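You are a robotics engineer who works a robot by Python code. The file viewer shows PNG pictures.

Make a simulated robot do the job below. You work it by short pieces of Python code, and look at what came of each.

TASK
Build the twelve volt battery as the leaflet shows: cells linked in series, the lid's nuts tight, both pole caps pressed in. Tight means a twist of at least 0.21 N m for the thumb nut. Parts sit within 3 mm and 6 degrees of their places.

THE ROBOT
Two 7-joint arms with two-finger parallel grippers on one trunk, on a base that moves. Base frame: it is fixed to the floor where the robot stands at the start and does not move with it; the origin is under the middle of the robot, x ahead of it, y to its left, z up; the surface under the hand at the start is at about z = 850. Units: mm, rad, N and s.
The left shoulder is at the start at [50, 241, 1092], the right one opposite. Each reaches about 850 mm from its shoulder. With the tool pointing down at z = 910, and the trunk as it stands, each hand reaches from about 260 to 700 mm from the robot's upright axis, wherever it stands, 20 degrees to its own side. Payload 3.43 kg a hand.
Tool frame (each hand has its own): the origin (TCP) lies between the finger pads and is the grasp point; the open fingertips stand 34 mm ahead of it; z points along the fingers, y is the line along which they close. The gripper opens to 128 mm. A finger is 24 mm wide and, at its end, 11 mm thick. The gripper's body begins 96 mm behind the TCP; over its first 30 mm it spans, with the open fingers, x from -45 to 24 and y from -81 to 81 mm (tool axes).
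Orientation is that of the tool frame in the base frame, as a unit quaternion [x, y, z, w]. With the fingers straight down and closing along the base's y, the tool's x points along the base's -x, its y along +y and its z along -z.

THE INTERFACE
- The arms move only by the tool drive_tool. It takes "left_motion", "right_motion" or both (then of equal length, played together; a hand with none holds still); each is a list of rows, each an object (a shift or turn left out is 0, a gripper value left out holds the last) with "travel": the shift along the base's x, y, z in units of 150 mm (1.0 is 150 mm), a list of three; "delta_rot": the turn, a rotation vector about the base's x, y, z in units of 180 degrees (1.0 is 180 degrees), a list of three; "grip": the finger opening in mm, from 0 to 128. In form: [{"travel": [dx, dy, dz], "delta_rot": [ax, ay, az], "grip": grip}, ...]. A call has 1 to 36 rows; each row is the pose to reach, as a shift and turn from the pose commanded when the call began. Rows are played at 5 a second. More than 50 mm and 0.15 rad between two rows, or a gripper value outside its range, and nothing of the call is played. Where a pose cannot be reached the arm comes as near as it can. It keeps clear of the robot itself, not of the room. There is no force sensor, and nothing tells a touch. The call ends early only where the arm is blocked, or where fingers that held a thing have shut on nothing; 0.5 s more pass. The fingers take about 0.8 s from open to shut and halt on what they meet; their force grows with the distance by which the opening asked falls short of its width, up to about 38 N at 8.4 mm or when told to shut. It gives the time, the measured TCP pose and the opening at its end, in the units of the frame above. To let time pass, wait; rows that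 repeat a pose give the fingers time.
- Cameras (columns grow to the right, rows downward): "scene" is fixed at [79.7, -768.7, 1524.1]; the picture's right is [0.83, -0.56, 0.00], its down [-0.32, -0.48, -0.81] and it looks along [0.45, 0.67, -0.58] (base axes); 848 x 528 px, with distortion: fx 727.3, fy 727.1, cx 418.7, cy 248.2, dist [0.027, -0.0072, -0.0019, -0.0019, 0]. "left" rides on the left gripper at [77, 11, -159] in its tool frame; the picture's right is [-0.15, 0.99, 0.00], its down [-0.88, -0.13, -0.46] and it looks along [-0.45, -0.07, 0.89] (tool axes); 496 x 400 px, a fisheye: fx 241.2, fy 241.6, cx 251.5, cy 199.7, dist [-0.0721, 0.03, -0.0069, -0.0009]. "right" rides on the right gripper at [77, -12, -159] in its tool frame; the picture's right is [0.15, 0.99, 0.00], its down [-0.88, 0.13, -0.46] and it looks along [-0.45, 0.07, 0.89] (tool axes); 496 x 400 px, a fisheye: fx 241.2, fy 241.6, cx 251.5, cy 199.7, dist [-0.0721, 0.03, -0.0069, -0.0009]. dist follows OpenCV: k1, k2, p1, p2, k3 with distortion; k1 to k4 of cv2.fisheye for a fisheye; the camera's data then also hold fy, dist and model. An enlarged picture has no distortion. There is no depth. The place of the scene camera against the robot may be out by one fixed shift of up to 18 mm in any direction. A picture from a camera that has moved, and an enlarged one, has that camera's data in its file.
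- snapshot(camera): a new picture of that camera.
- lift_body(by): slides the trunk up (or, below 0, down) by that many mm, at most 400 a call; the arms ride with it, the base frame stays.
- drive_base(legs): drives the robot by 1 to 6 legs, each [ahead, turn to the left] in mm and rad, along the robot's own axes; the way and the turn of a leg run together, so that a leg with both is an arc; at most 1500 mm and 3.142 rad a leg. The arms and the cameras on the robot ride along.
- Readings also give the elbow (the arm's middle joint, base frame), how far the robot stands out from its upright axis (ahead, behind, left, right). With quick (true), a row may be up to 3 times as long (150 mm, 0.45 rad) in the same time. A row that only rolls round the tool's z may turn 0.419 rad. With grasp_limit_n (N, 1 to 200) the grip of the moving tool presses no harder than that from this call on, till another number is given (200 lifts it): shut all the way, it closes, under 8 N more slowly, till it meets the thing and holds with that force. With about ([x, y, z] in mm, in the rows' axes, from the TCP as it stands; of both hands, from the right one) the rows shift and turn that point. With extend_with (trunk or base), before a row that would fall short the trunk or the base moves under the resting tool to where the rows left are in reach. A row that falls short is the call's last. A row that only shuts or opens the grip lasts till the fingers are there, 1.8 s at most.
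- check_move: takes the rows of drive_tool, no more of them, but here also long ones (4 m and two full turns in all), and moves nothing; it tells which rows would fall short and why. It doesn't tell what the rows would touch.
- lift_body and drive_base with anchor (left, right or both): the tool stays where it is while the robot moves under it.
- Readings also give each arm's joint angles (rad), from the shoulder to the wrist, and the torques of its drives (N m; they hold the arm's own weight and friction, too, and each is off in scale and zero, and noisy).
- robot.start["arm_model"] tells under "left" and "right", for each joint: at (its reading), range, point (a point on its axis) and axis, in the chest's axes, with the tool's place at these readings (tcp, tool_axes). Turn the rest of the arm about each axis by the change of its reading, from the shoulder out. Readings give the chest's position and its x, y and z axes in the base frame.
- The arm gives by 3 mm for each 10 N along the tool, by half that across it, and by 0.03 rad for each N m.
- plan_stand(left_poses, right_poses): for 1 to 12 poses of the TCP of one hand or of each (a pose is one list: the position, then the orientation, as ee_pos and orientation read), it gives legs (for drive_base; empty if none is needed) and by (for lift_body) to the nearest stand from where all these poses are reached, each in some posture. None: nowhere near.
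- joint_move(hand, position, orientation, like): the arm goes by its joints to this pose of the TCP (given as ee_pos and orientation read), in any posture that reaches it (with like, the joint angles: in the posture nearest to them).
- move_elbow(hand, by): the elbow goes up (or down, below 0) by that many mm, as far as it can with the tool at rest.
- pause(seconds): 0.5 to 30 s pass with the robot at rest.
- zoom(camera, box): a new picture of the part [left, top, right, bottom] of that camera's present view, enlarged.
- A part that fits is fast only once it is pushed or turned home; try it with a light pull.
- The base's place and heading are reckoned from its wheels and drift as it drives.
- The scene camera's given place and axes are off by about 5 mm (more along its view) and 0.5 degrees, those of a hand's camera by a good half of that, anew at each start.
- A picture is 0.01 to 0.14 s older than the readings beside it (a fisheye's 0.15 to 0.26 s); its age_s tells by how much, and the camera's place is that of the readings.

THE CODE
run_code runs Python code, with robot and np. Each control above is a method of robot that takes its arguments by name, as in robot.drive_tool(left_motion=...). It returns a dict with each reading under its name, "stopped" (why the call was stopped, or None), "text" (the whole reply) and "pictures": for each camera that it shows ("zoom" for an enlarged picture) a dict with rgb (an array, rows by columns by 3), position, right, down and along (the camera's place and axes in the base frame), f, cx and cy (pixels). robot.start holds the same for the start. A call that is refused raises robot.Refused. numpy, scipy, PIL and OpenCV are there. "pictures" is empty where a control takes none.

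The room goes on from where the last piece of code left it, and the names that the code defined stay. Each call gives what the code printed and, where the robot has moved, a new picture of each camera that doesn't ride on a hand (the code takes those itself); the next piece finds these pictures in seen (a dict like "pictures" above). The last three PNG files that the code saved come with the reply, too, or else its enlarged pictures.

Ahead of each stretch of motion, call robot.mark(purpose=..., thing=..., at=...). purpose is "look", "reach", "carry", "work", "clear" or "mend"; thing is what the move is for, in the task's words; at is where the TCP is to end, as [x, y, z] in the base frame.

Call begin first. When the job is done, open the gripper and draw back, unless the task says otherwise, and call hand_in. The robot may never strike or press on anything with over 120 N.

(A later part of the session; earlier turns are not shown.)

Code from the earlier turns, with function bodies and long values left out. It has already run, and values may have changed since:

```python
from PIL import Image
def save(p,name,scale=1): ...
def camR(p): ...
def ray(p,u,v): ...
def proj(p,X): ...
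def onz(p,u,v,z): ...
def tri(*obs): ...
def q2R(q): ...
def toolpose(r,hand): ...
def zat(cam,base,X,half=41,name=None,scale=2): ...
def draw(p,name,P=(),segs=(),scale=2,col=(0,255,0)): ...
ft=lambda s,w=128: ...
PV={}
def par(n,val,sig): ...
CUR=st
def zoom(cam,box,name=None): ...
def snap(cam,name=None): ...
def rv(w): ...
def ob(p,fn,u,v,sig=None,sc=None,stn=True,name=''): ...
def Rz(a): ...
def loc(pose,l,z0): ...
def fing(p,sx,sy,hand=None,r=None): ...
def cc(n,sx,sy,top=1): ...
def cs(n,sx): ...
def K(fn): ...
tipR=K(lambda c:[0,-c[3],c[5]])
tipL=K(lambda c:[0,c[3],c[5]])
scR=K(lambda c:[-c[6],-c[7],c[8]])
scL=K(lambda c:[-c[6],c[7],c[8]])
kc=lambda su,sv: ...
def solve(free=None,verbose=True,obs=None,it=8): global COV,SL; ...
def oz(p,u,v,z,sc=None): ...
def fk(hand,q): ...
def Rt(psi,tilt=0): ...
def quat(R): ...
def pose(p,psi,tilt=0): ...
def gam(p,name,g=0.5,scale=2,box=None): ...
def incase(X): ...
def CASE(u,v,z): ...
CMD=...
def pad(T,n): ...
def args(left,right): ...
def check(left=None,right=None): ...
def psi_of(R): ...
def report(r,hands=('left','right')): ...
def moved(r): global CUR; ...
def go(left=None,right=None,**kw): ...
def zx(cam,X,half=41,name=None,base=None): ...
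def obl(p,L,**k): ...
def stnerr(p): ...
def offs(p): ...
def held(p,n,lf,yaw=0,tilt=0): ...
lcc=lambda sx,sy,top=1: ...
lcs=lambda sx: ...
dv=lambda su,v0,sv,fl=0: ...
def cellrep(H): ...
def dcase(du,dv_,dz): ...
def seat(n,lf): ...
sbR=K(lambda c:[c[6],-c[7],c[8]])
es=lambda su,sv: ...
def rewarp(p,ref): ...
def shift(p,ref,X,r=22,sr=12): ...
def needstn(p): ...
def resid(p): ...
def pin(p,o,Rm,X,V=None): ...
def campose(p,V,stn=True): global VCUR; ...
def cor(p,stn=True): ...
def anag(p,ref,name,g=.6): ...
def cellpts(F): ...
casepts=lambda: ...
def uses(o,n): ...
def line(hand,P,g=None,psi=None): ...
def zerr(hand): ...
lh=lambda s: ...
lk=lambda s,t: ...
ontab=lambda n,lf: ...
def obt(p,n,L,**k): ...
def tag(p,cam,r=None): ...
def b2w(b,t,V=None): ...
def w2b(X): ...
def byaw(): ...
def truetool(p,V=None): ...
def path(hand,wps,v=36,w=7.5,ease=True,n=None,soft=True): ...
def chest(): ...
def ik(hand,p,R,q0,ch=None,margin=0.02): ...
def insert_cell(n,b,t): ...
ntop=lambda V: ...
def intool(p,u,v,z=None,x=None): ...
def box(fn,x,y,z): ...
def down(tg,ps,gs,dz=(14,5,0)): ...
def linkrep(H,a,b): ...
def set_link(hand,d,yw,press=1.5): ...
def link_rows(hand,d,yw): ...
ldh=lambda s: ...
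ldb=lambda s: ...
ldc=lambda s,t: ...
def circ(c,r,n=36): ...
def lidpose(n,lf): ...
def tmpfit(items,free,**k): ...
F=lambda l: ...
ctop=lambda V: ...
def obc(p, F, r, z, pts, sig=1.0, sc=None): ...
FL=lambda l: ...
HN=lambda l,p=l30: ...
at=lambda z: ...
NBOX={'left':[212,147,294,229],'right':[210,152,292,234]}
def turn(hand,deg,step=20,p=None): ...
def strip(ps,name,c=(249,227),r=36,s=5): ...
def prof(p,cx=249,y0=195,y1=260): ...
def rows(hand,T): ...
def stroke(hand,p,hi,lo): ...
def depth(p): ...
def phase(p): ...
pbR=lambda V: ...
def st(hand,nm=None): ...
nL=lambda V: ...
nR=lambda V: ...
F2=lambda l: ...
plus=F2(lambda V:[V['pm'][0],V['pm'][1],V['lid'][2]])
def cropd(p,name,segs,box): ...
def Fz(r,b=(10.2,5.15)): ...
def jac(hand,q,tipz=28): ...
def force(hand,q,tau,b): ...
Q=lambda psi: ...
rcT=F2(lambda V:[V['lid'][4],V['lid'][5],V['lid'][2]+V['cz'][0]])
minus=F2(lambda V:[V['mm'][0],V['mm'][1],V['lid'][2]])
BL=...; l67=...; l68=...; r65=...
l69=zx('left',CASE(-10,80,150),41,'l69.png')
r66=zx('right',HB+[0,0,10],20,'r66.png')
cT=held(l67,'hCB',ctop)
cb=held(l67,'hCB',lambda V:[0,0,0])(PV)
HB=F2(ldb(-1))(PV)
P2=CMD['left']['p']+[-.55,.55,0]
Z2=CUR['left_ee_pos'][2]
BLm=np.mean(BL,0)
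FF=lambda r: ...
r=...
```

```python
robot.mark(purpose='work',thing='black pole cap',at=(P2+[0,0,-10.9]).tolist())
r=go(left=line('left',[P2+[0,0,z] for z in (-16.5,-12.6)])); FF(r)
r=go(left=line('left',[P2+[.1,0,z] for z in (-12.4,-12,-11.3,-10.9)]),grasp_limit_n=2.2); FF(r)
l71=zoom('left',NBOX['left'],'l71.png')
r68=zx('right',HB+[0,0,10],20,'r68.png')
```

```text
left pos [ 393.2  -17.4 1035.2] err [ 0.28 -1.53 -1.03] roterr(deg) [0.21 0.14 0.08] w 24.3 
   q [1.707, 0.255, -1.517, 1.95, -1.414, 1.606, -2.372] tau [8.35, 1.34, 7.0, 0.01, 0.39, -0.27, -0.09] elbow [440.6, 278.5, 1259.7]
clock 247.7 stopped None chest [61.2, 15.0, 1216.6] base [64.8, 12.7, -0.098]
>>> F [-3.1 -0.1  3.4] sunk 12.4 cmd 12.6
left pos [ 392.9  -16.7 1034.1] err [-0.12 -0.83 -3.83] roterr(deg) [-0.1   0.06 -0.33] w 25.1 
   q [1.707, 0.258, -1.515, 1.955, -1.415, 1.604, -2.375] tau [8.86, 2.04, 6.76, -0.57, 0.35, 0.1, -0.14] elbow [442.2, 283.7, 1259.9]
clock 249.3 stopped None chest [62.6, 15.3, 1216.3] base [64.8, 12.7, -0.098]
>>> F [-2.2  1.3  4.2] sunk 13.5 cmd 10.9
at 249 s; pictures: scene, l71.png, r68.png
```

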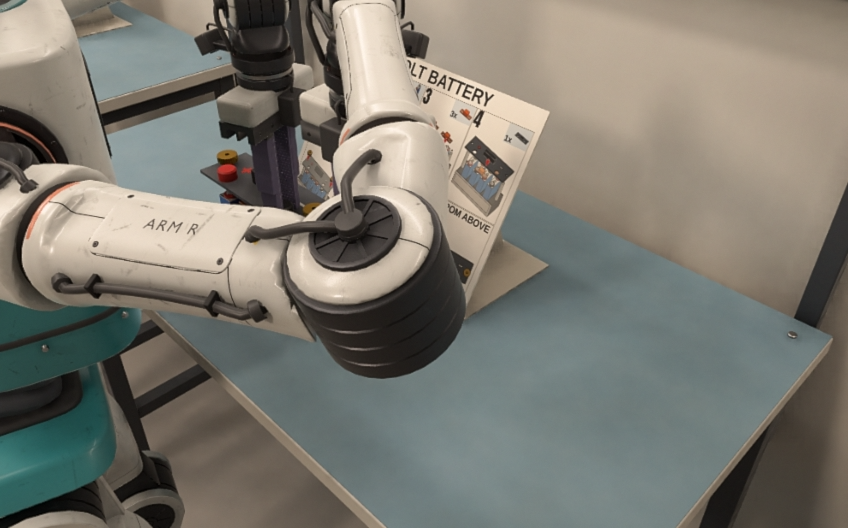

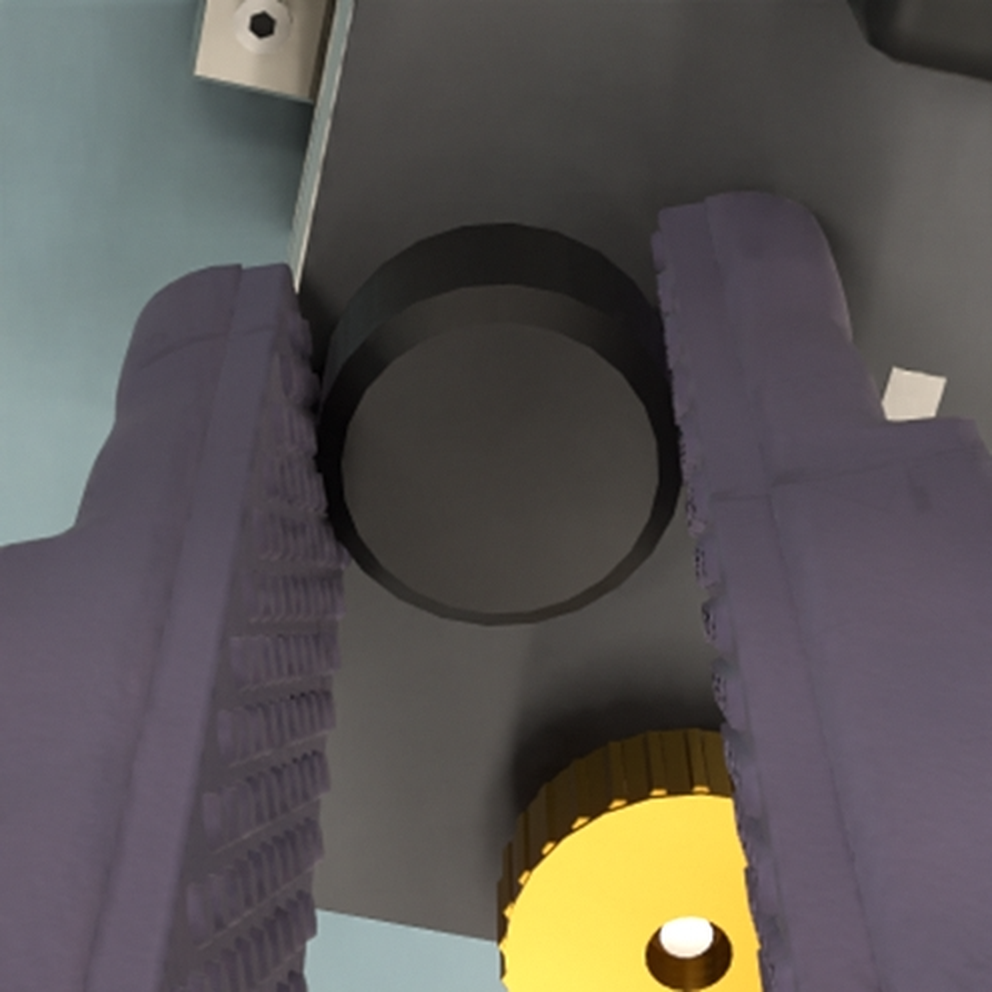

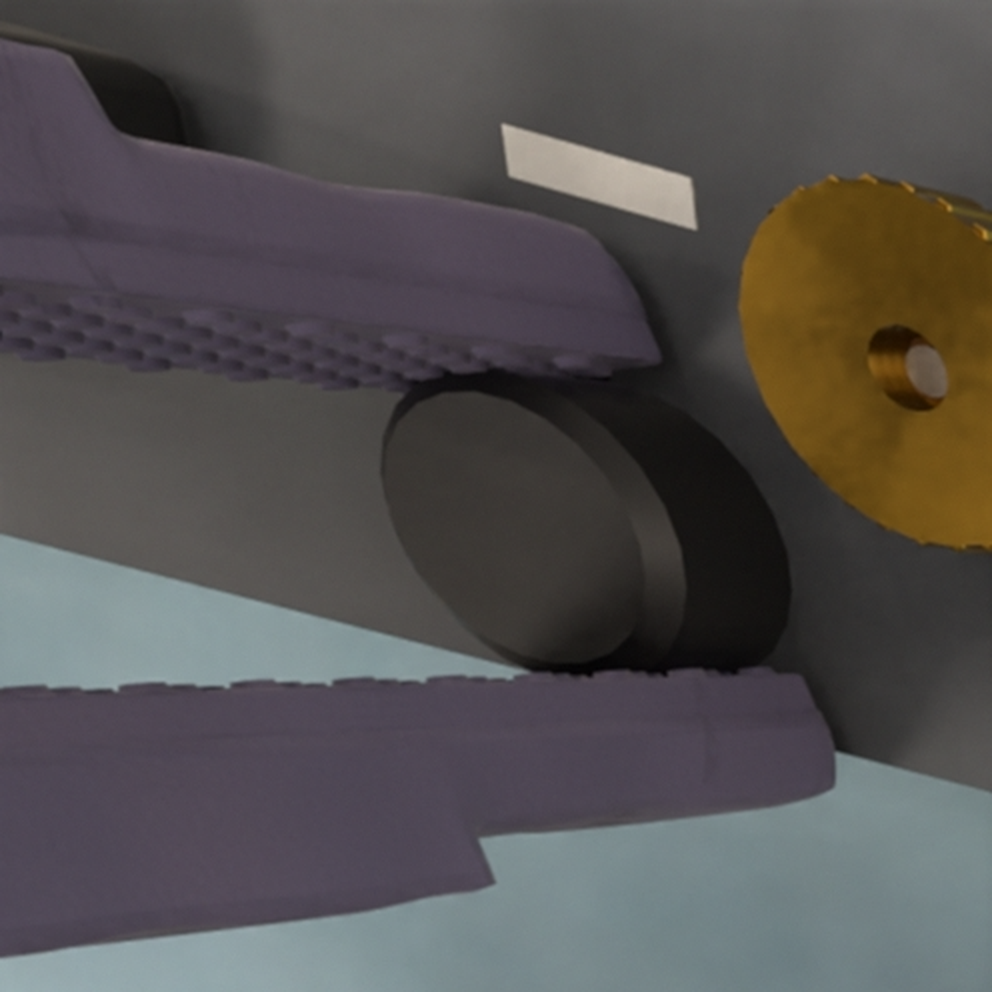

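```python
pl=CMD['left']['p'].copy()
robot.mark(purpose='clear',thing='black pole cap',at=[385,290,1095])
r=go(left=np.array([np.r_[pl+[0,0,-1.0],-59,40,0]]),grasp_limit_n=200)
if r['left_gripper_width']>33:
    T=path('left',[(pl+[0,1,34],-59,44),([388,50,1092],-50,48),([385,290,1095],0,48)])
    c=check(left=T)
    if 'every row is in reach' in c['text']: r=go(left=T)
r69=zx('right',CASE(0,-40,150),41,'r69.png')
l72=zx('left',CASE(0,30,150),52,'l72.png')
s59=zx('scene',CASE(0,0,140),52,'s59.png')
```

```text
left pos [ 392.1  -16.3 1038.1] err [-0.92 -0.43  1.17] roterr(deg) [-0.1   0.06 -0.33] w 40.1 
   q [1.709, 0.255, -1.513, 1.953, -1.414, 1.606, -2.374] tau [7.43, 1.28, 5.22, -1.54, -0.13, -0.09, -0.18] elbow [438.1, 281.9, 1258.9]
clock 250.0 stopped None chest [62.2, 15.5, 1216.3] base [64.8, 12.7, -0.098]
every row is in reach
left pos [ 384.   290.  1093.7] err [-1.   0.  -1.3] roterr(deg) [-0.11  0.23  0.  ] w 47.0 
   q [1.824, 1.363, -1.375, 2.328, -1.213, 1.848, -2.021] tau [3.92, -1.28, 4.24, -1.78, -0.07, 0.0, -0.11] elbow [243.0, 537.6, 1240.5]
clock 253.1 stopped None chest [62.1, 15.5, 1215.8] base [64.8, 12.7, -0.098]
at 253 s; pictures: scene, r69.png, l72.png, s59.png
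```

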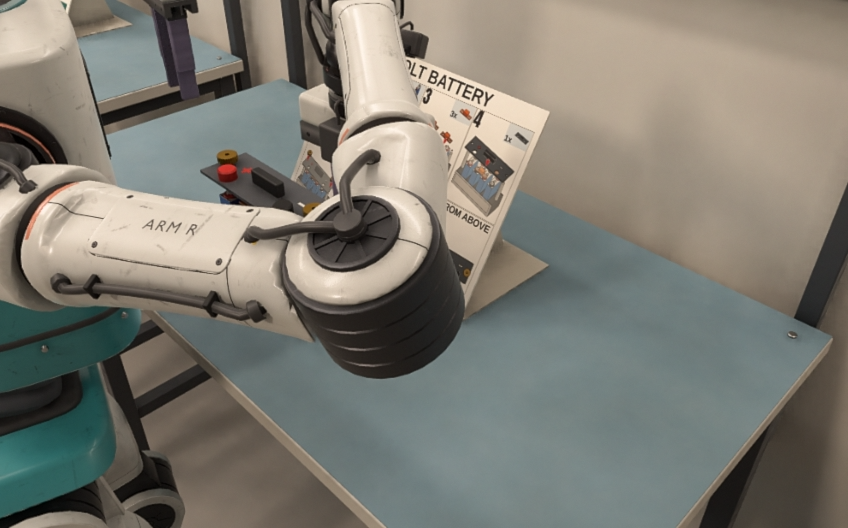

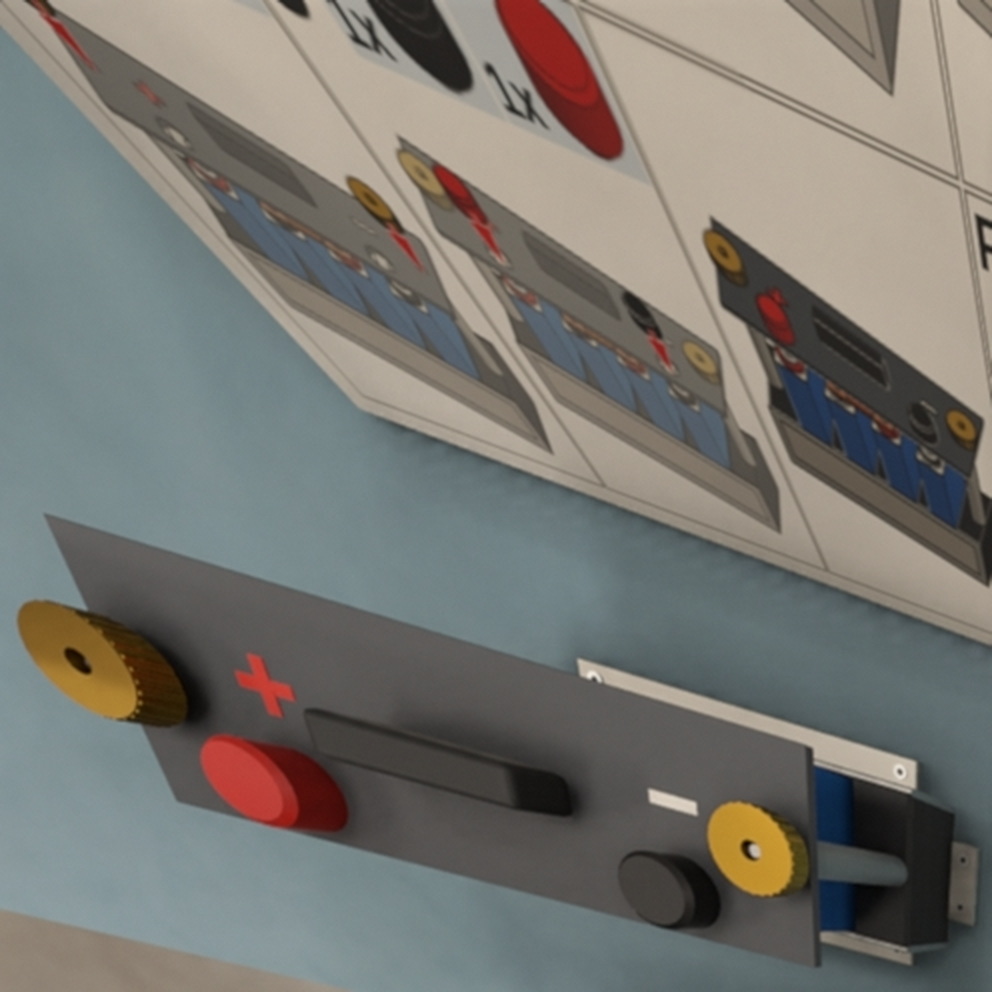

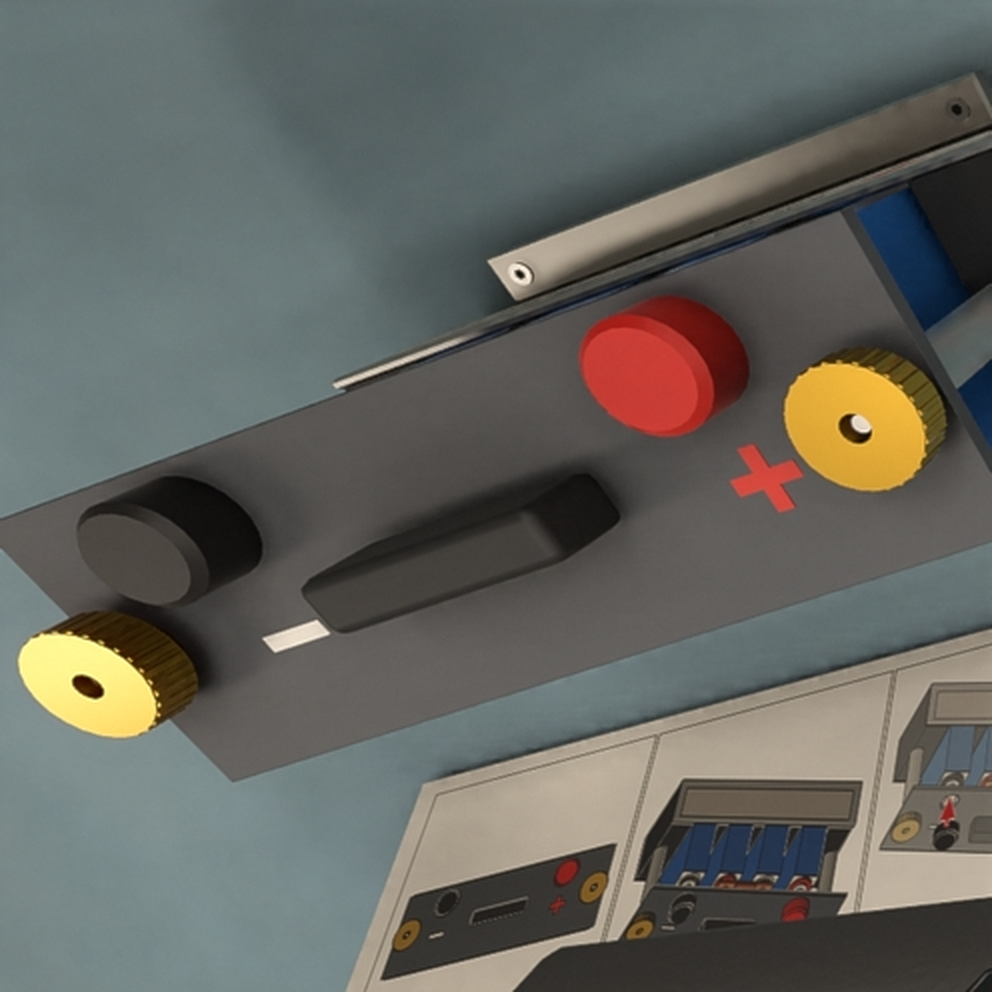

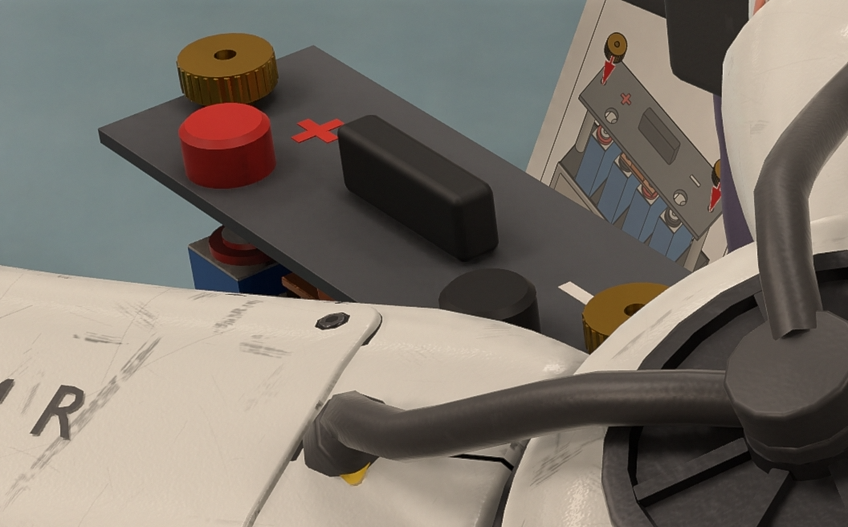

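```python
for n,v in dict(fB=[-64.4,22,20],fR=[64.4,22,20],fNL=[99.8,0,19.5],fNR=[-99.8,0,19.5]).items(): par(n,v,[5,5,5])
G=lambda n:F2(lambda V:V[n])
obl(l72,[(G('fB'),135,556),(G('fR'),640,378),(G('fNL'),855,427),(G('fNR'),88,686),(plus,767,478),(minus,296,636),(F2(ldc(-1,-1)),233,782),(F2(ldc(1,1)),839,210),(scR,520,273.5),(scL,956.5,109)])
obl(r69,[(G('fB'),651.5,891),(G('fR'),243,780),(G('fNL'),77.5,660),(G('fNR'),751,849),(plus,265,686),(minus,672.5,802),(F2(ldc(1,-1)),44,513),(F2(ldc(1,1)),177,800),(F2(ldc(-1,-1)),805,745),(F2(ldc(-1,1)),814,966),(sbR,900,771.5),(es(1,-1),963,860),(es(-1,-1),960,907)])
obl(s59,[(G('fB'),487,287),(G('fR'),224,121),(G('fNL'),225,54.5),(plus,318,130),(F2(ldc(1,1)),98,129),(F2(ldc(1,-1)),314,46)])
solve(verbose=['fB','fR','fNL','fNR','lid','LP2','cs','cap','nut'],it=3)
draw(cor(l72),'l72d.png',segs=circ(F2(ldb(1))(PV),13)+circ(F2(ldb(-1))(PV),13)+circ(G('fB')(PV),11)+circ(G('fR')(PV),11))
r70=zx('right',HB+[0,0,10],20); draw(cor(r70),'r70d.png',segs=circ(F2(ldb(-1))(PV),13)+circ(G('fB')(PV),11))
a=np.asarray(robot.start['pictures']['scene']['rgb']).astype(np.uint8); b=np.asarray(snap('scene')['rgb']).astype(np.uint8)
Image.fromarray(np.vstack([a,b])).save('cmp.png')
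```

```text
cs [ 38.144  107.8799  59.2924  99.8557 144.584  161.843   47.468   78.9519   8.4745] +- [0.07  0.104 0.188 0.096 0.207 0.192 0.089 0.09  0.21 ]
nut [28.     14.3424  6.     14.    ] +- [3.    0.346 3.    3.   ]
lid [111.6954  37.7451   4.7508  99.8011  64.4295  22.0797] +- [0.109 0.053 0.271 0.143 0.112 0.094]
cap [20.6792] +- [0.452]
LP2 [ -0.7479   0.3919 144.8341  -0.0007   0.0008   0.0005] +- [0.092 0.097 0.255 0.001 0.002 0.001]
fB [-64.0246  22.0221  19.9513] +- [0.33  0.265 0.39 ]
fR [64.4101 21.9341 19.9095] +- [0.306 0.24  0.381]
fNL [99.5685 -0.8427 19.8678] +- [0.321 0.251 0.384]
fNR [-100.5344   -0.7613   19.6333] +- [0.48  0.361 0.476]
rms 0.5774128215705833
at 253 s; pictures: l72d.png, r70d.png, cmp.png
```

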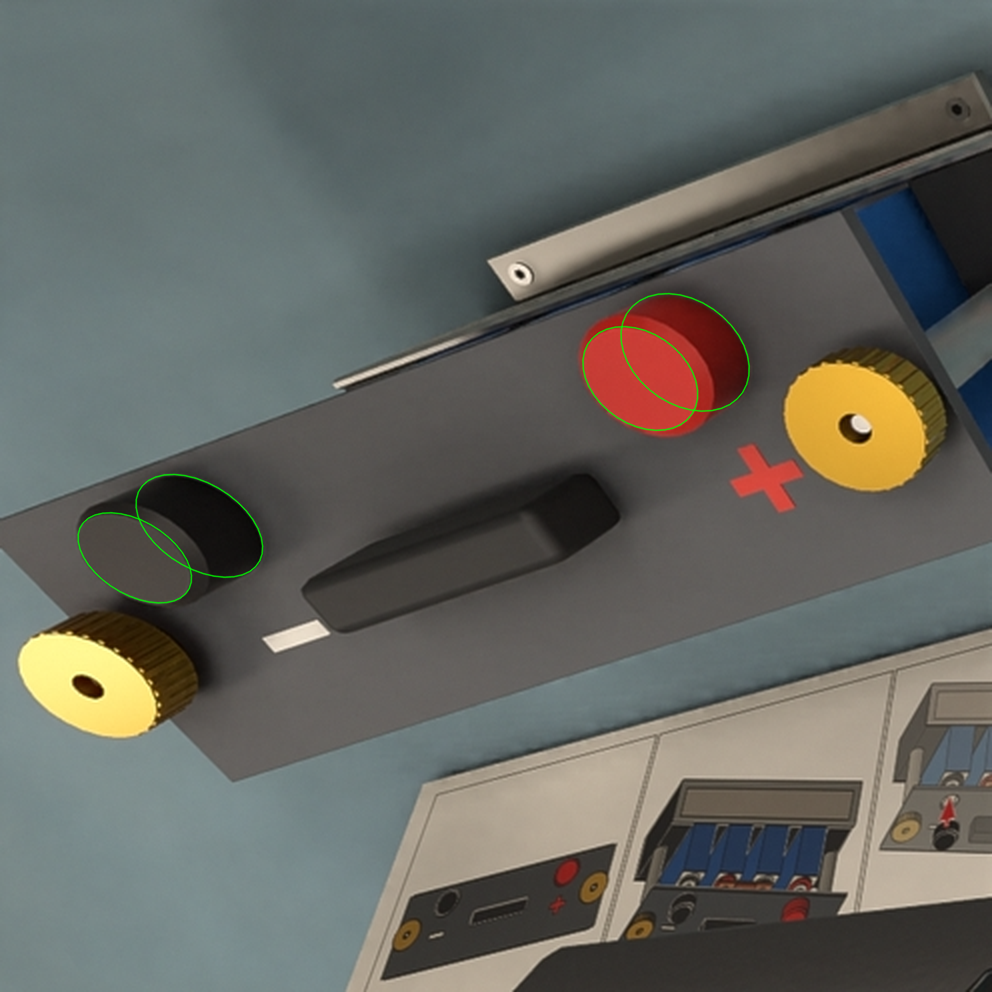

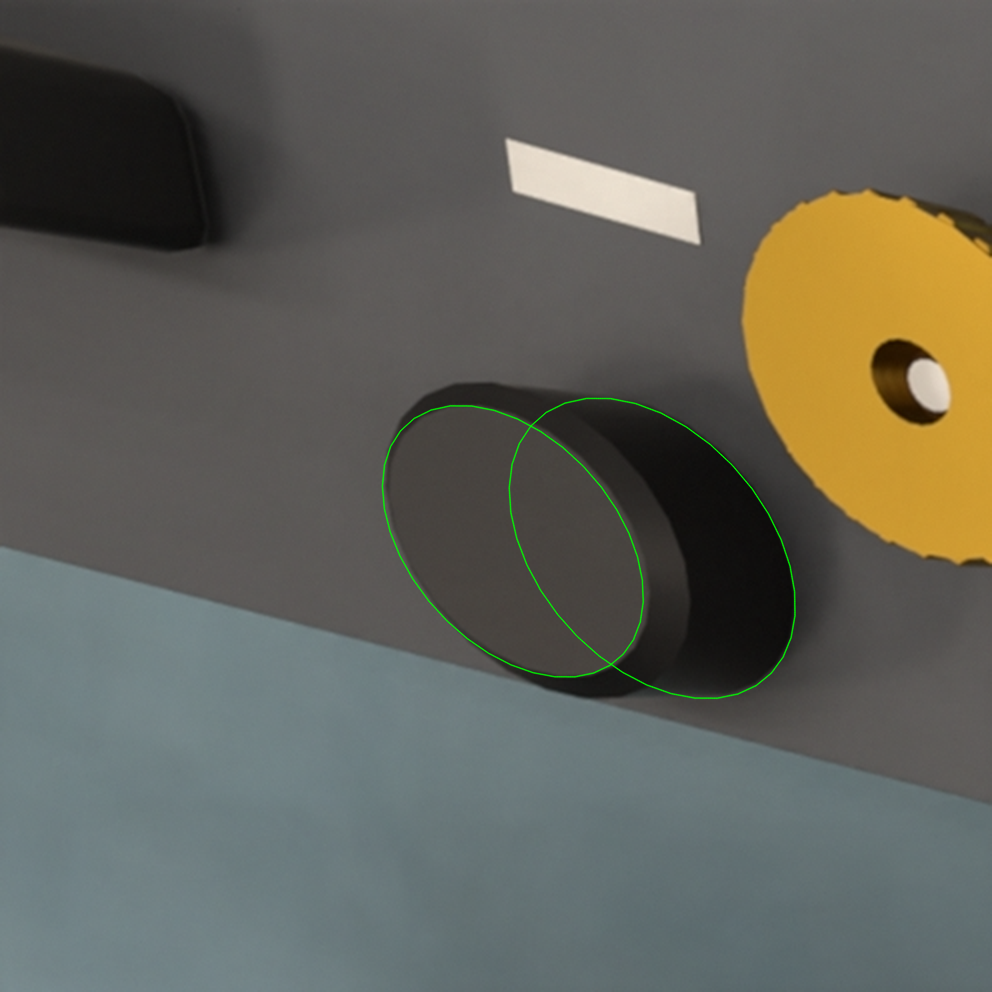

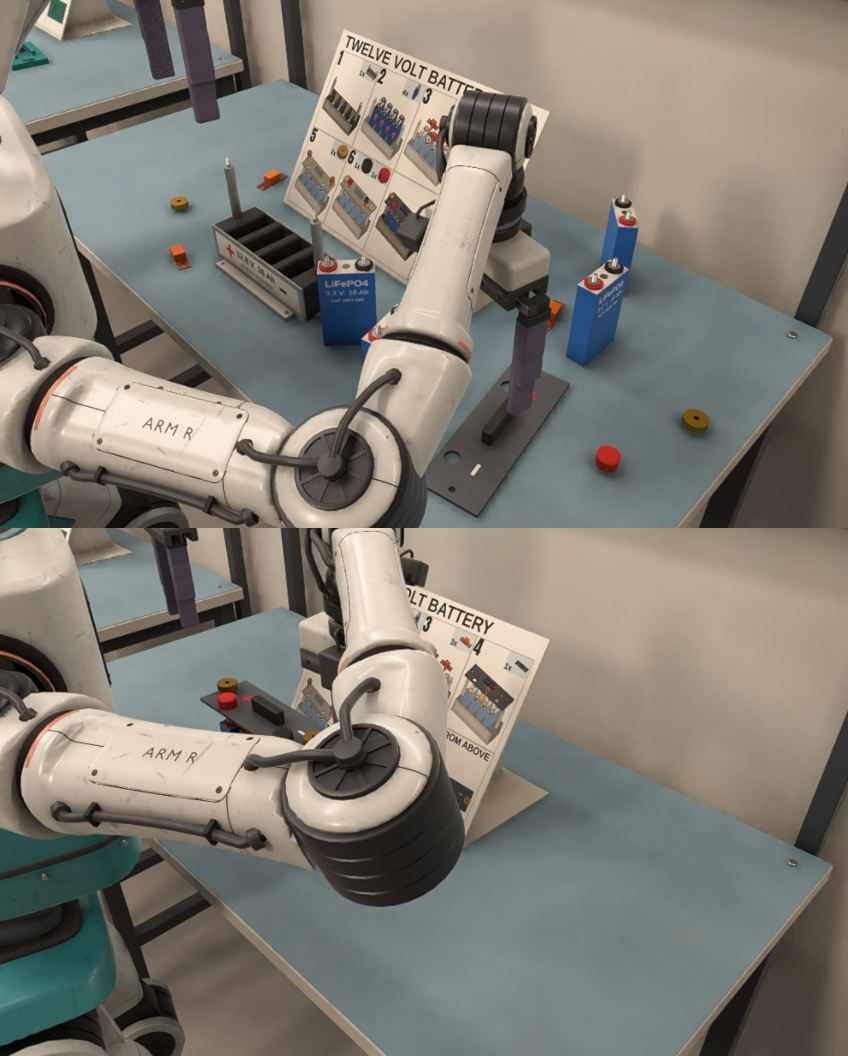

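Request:
hand_in()

```text
Handed in.
```

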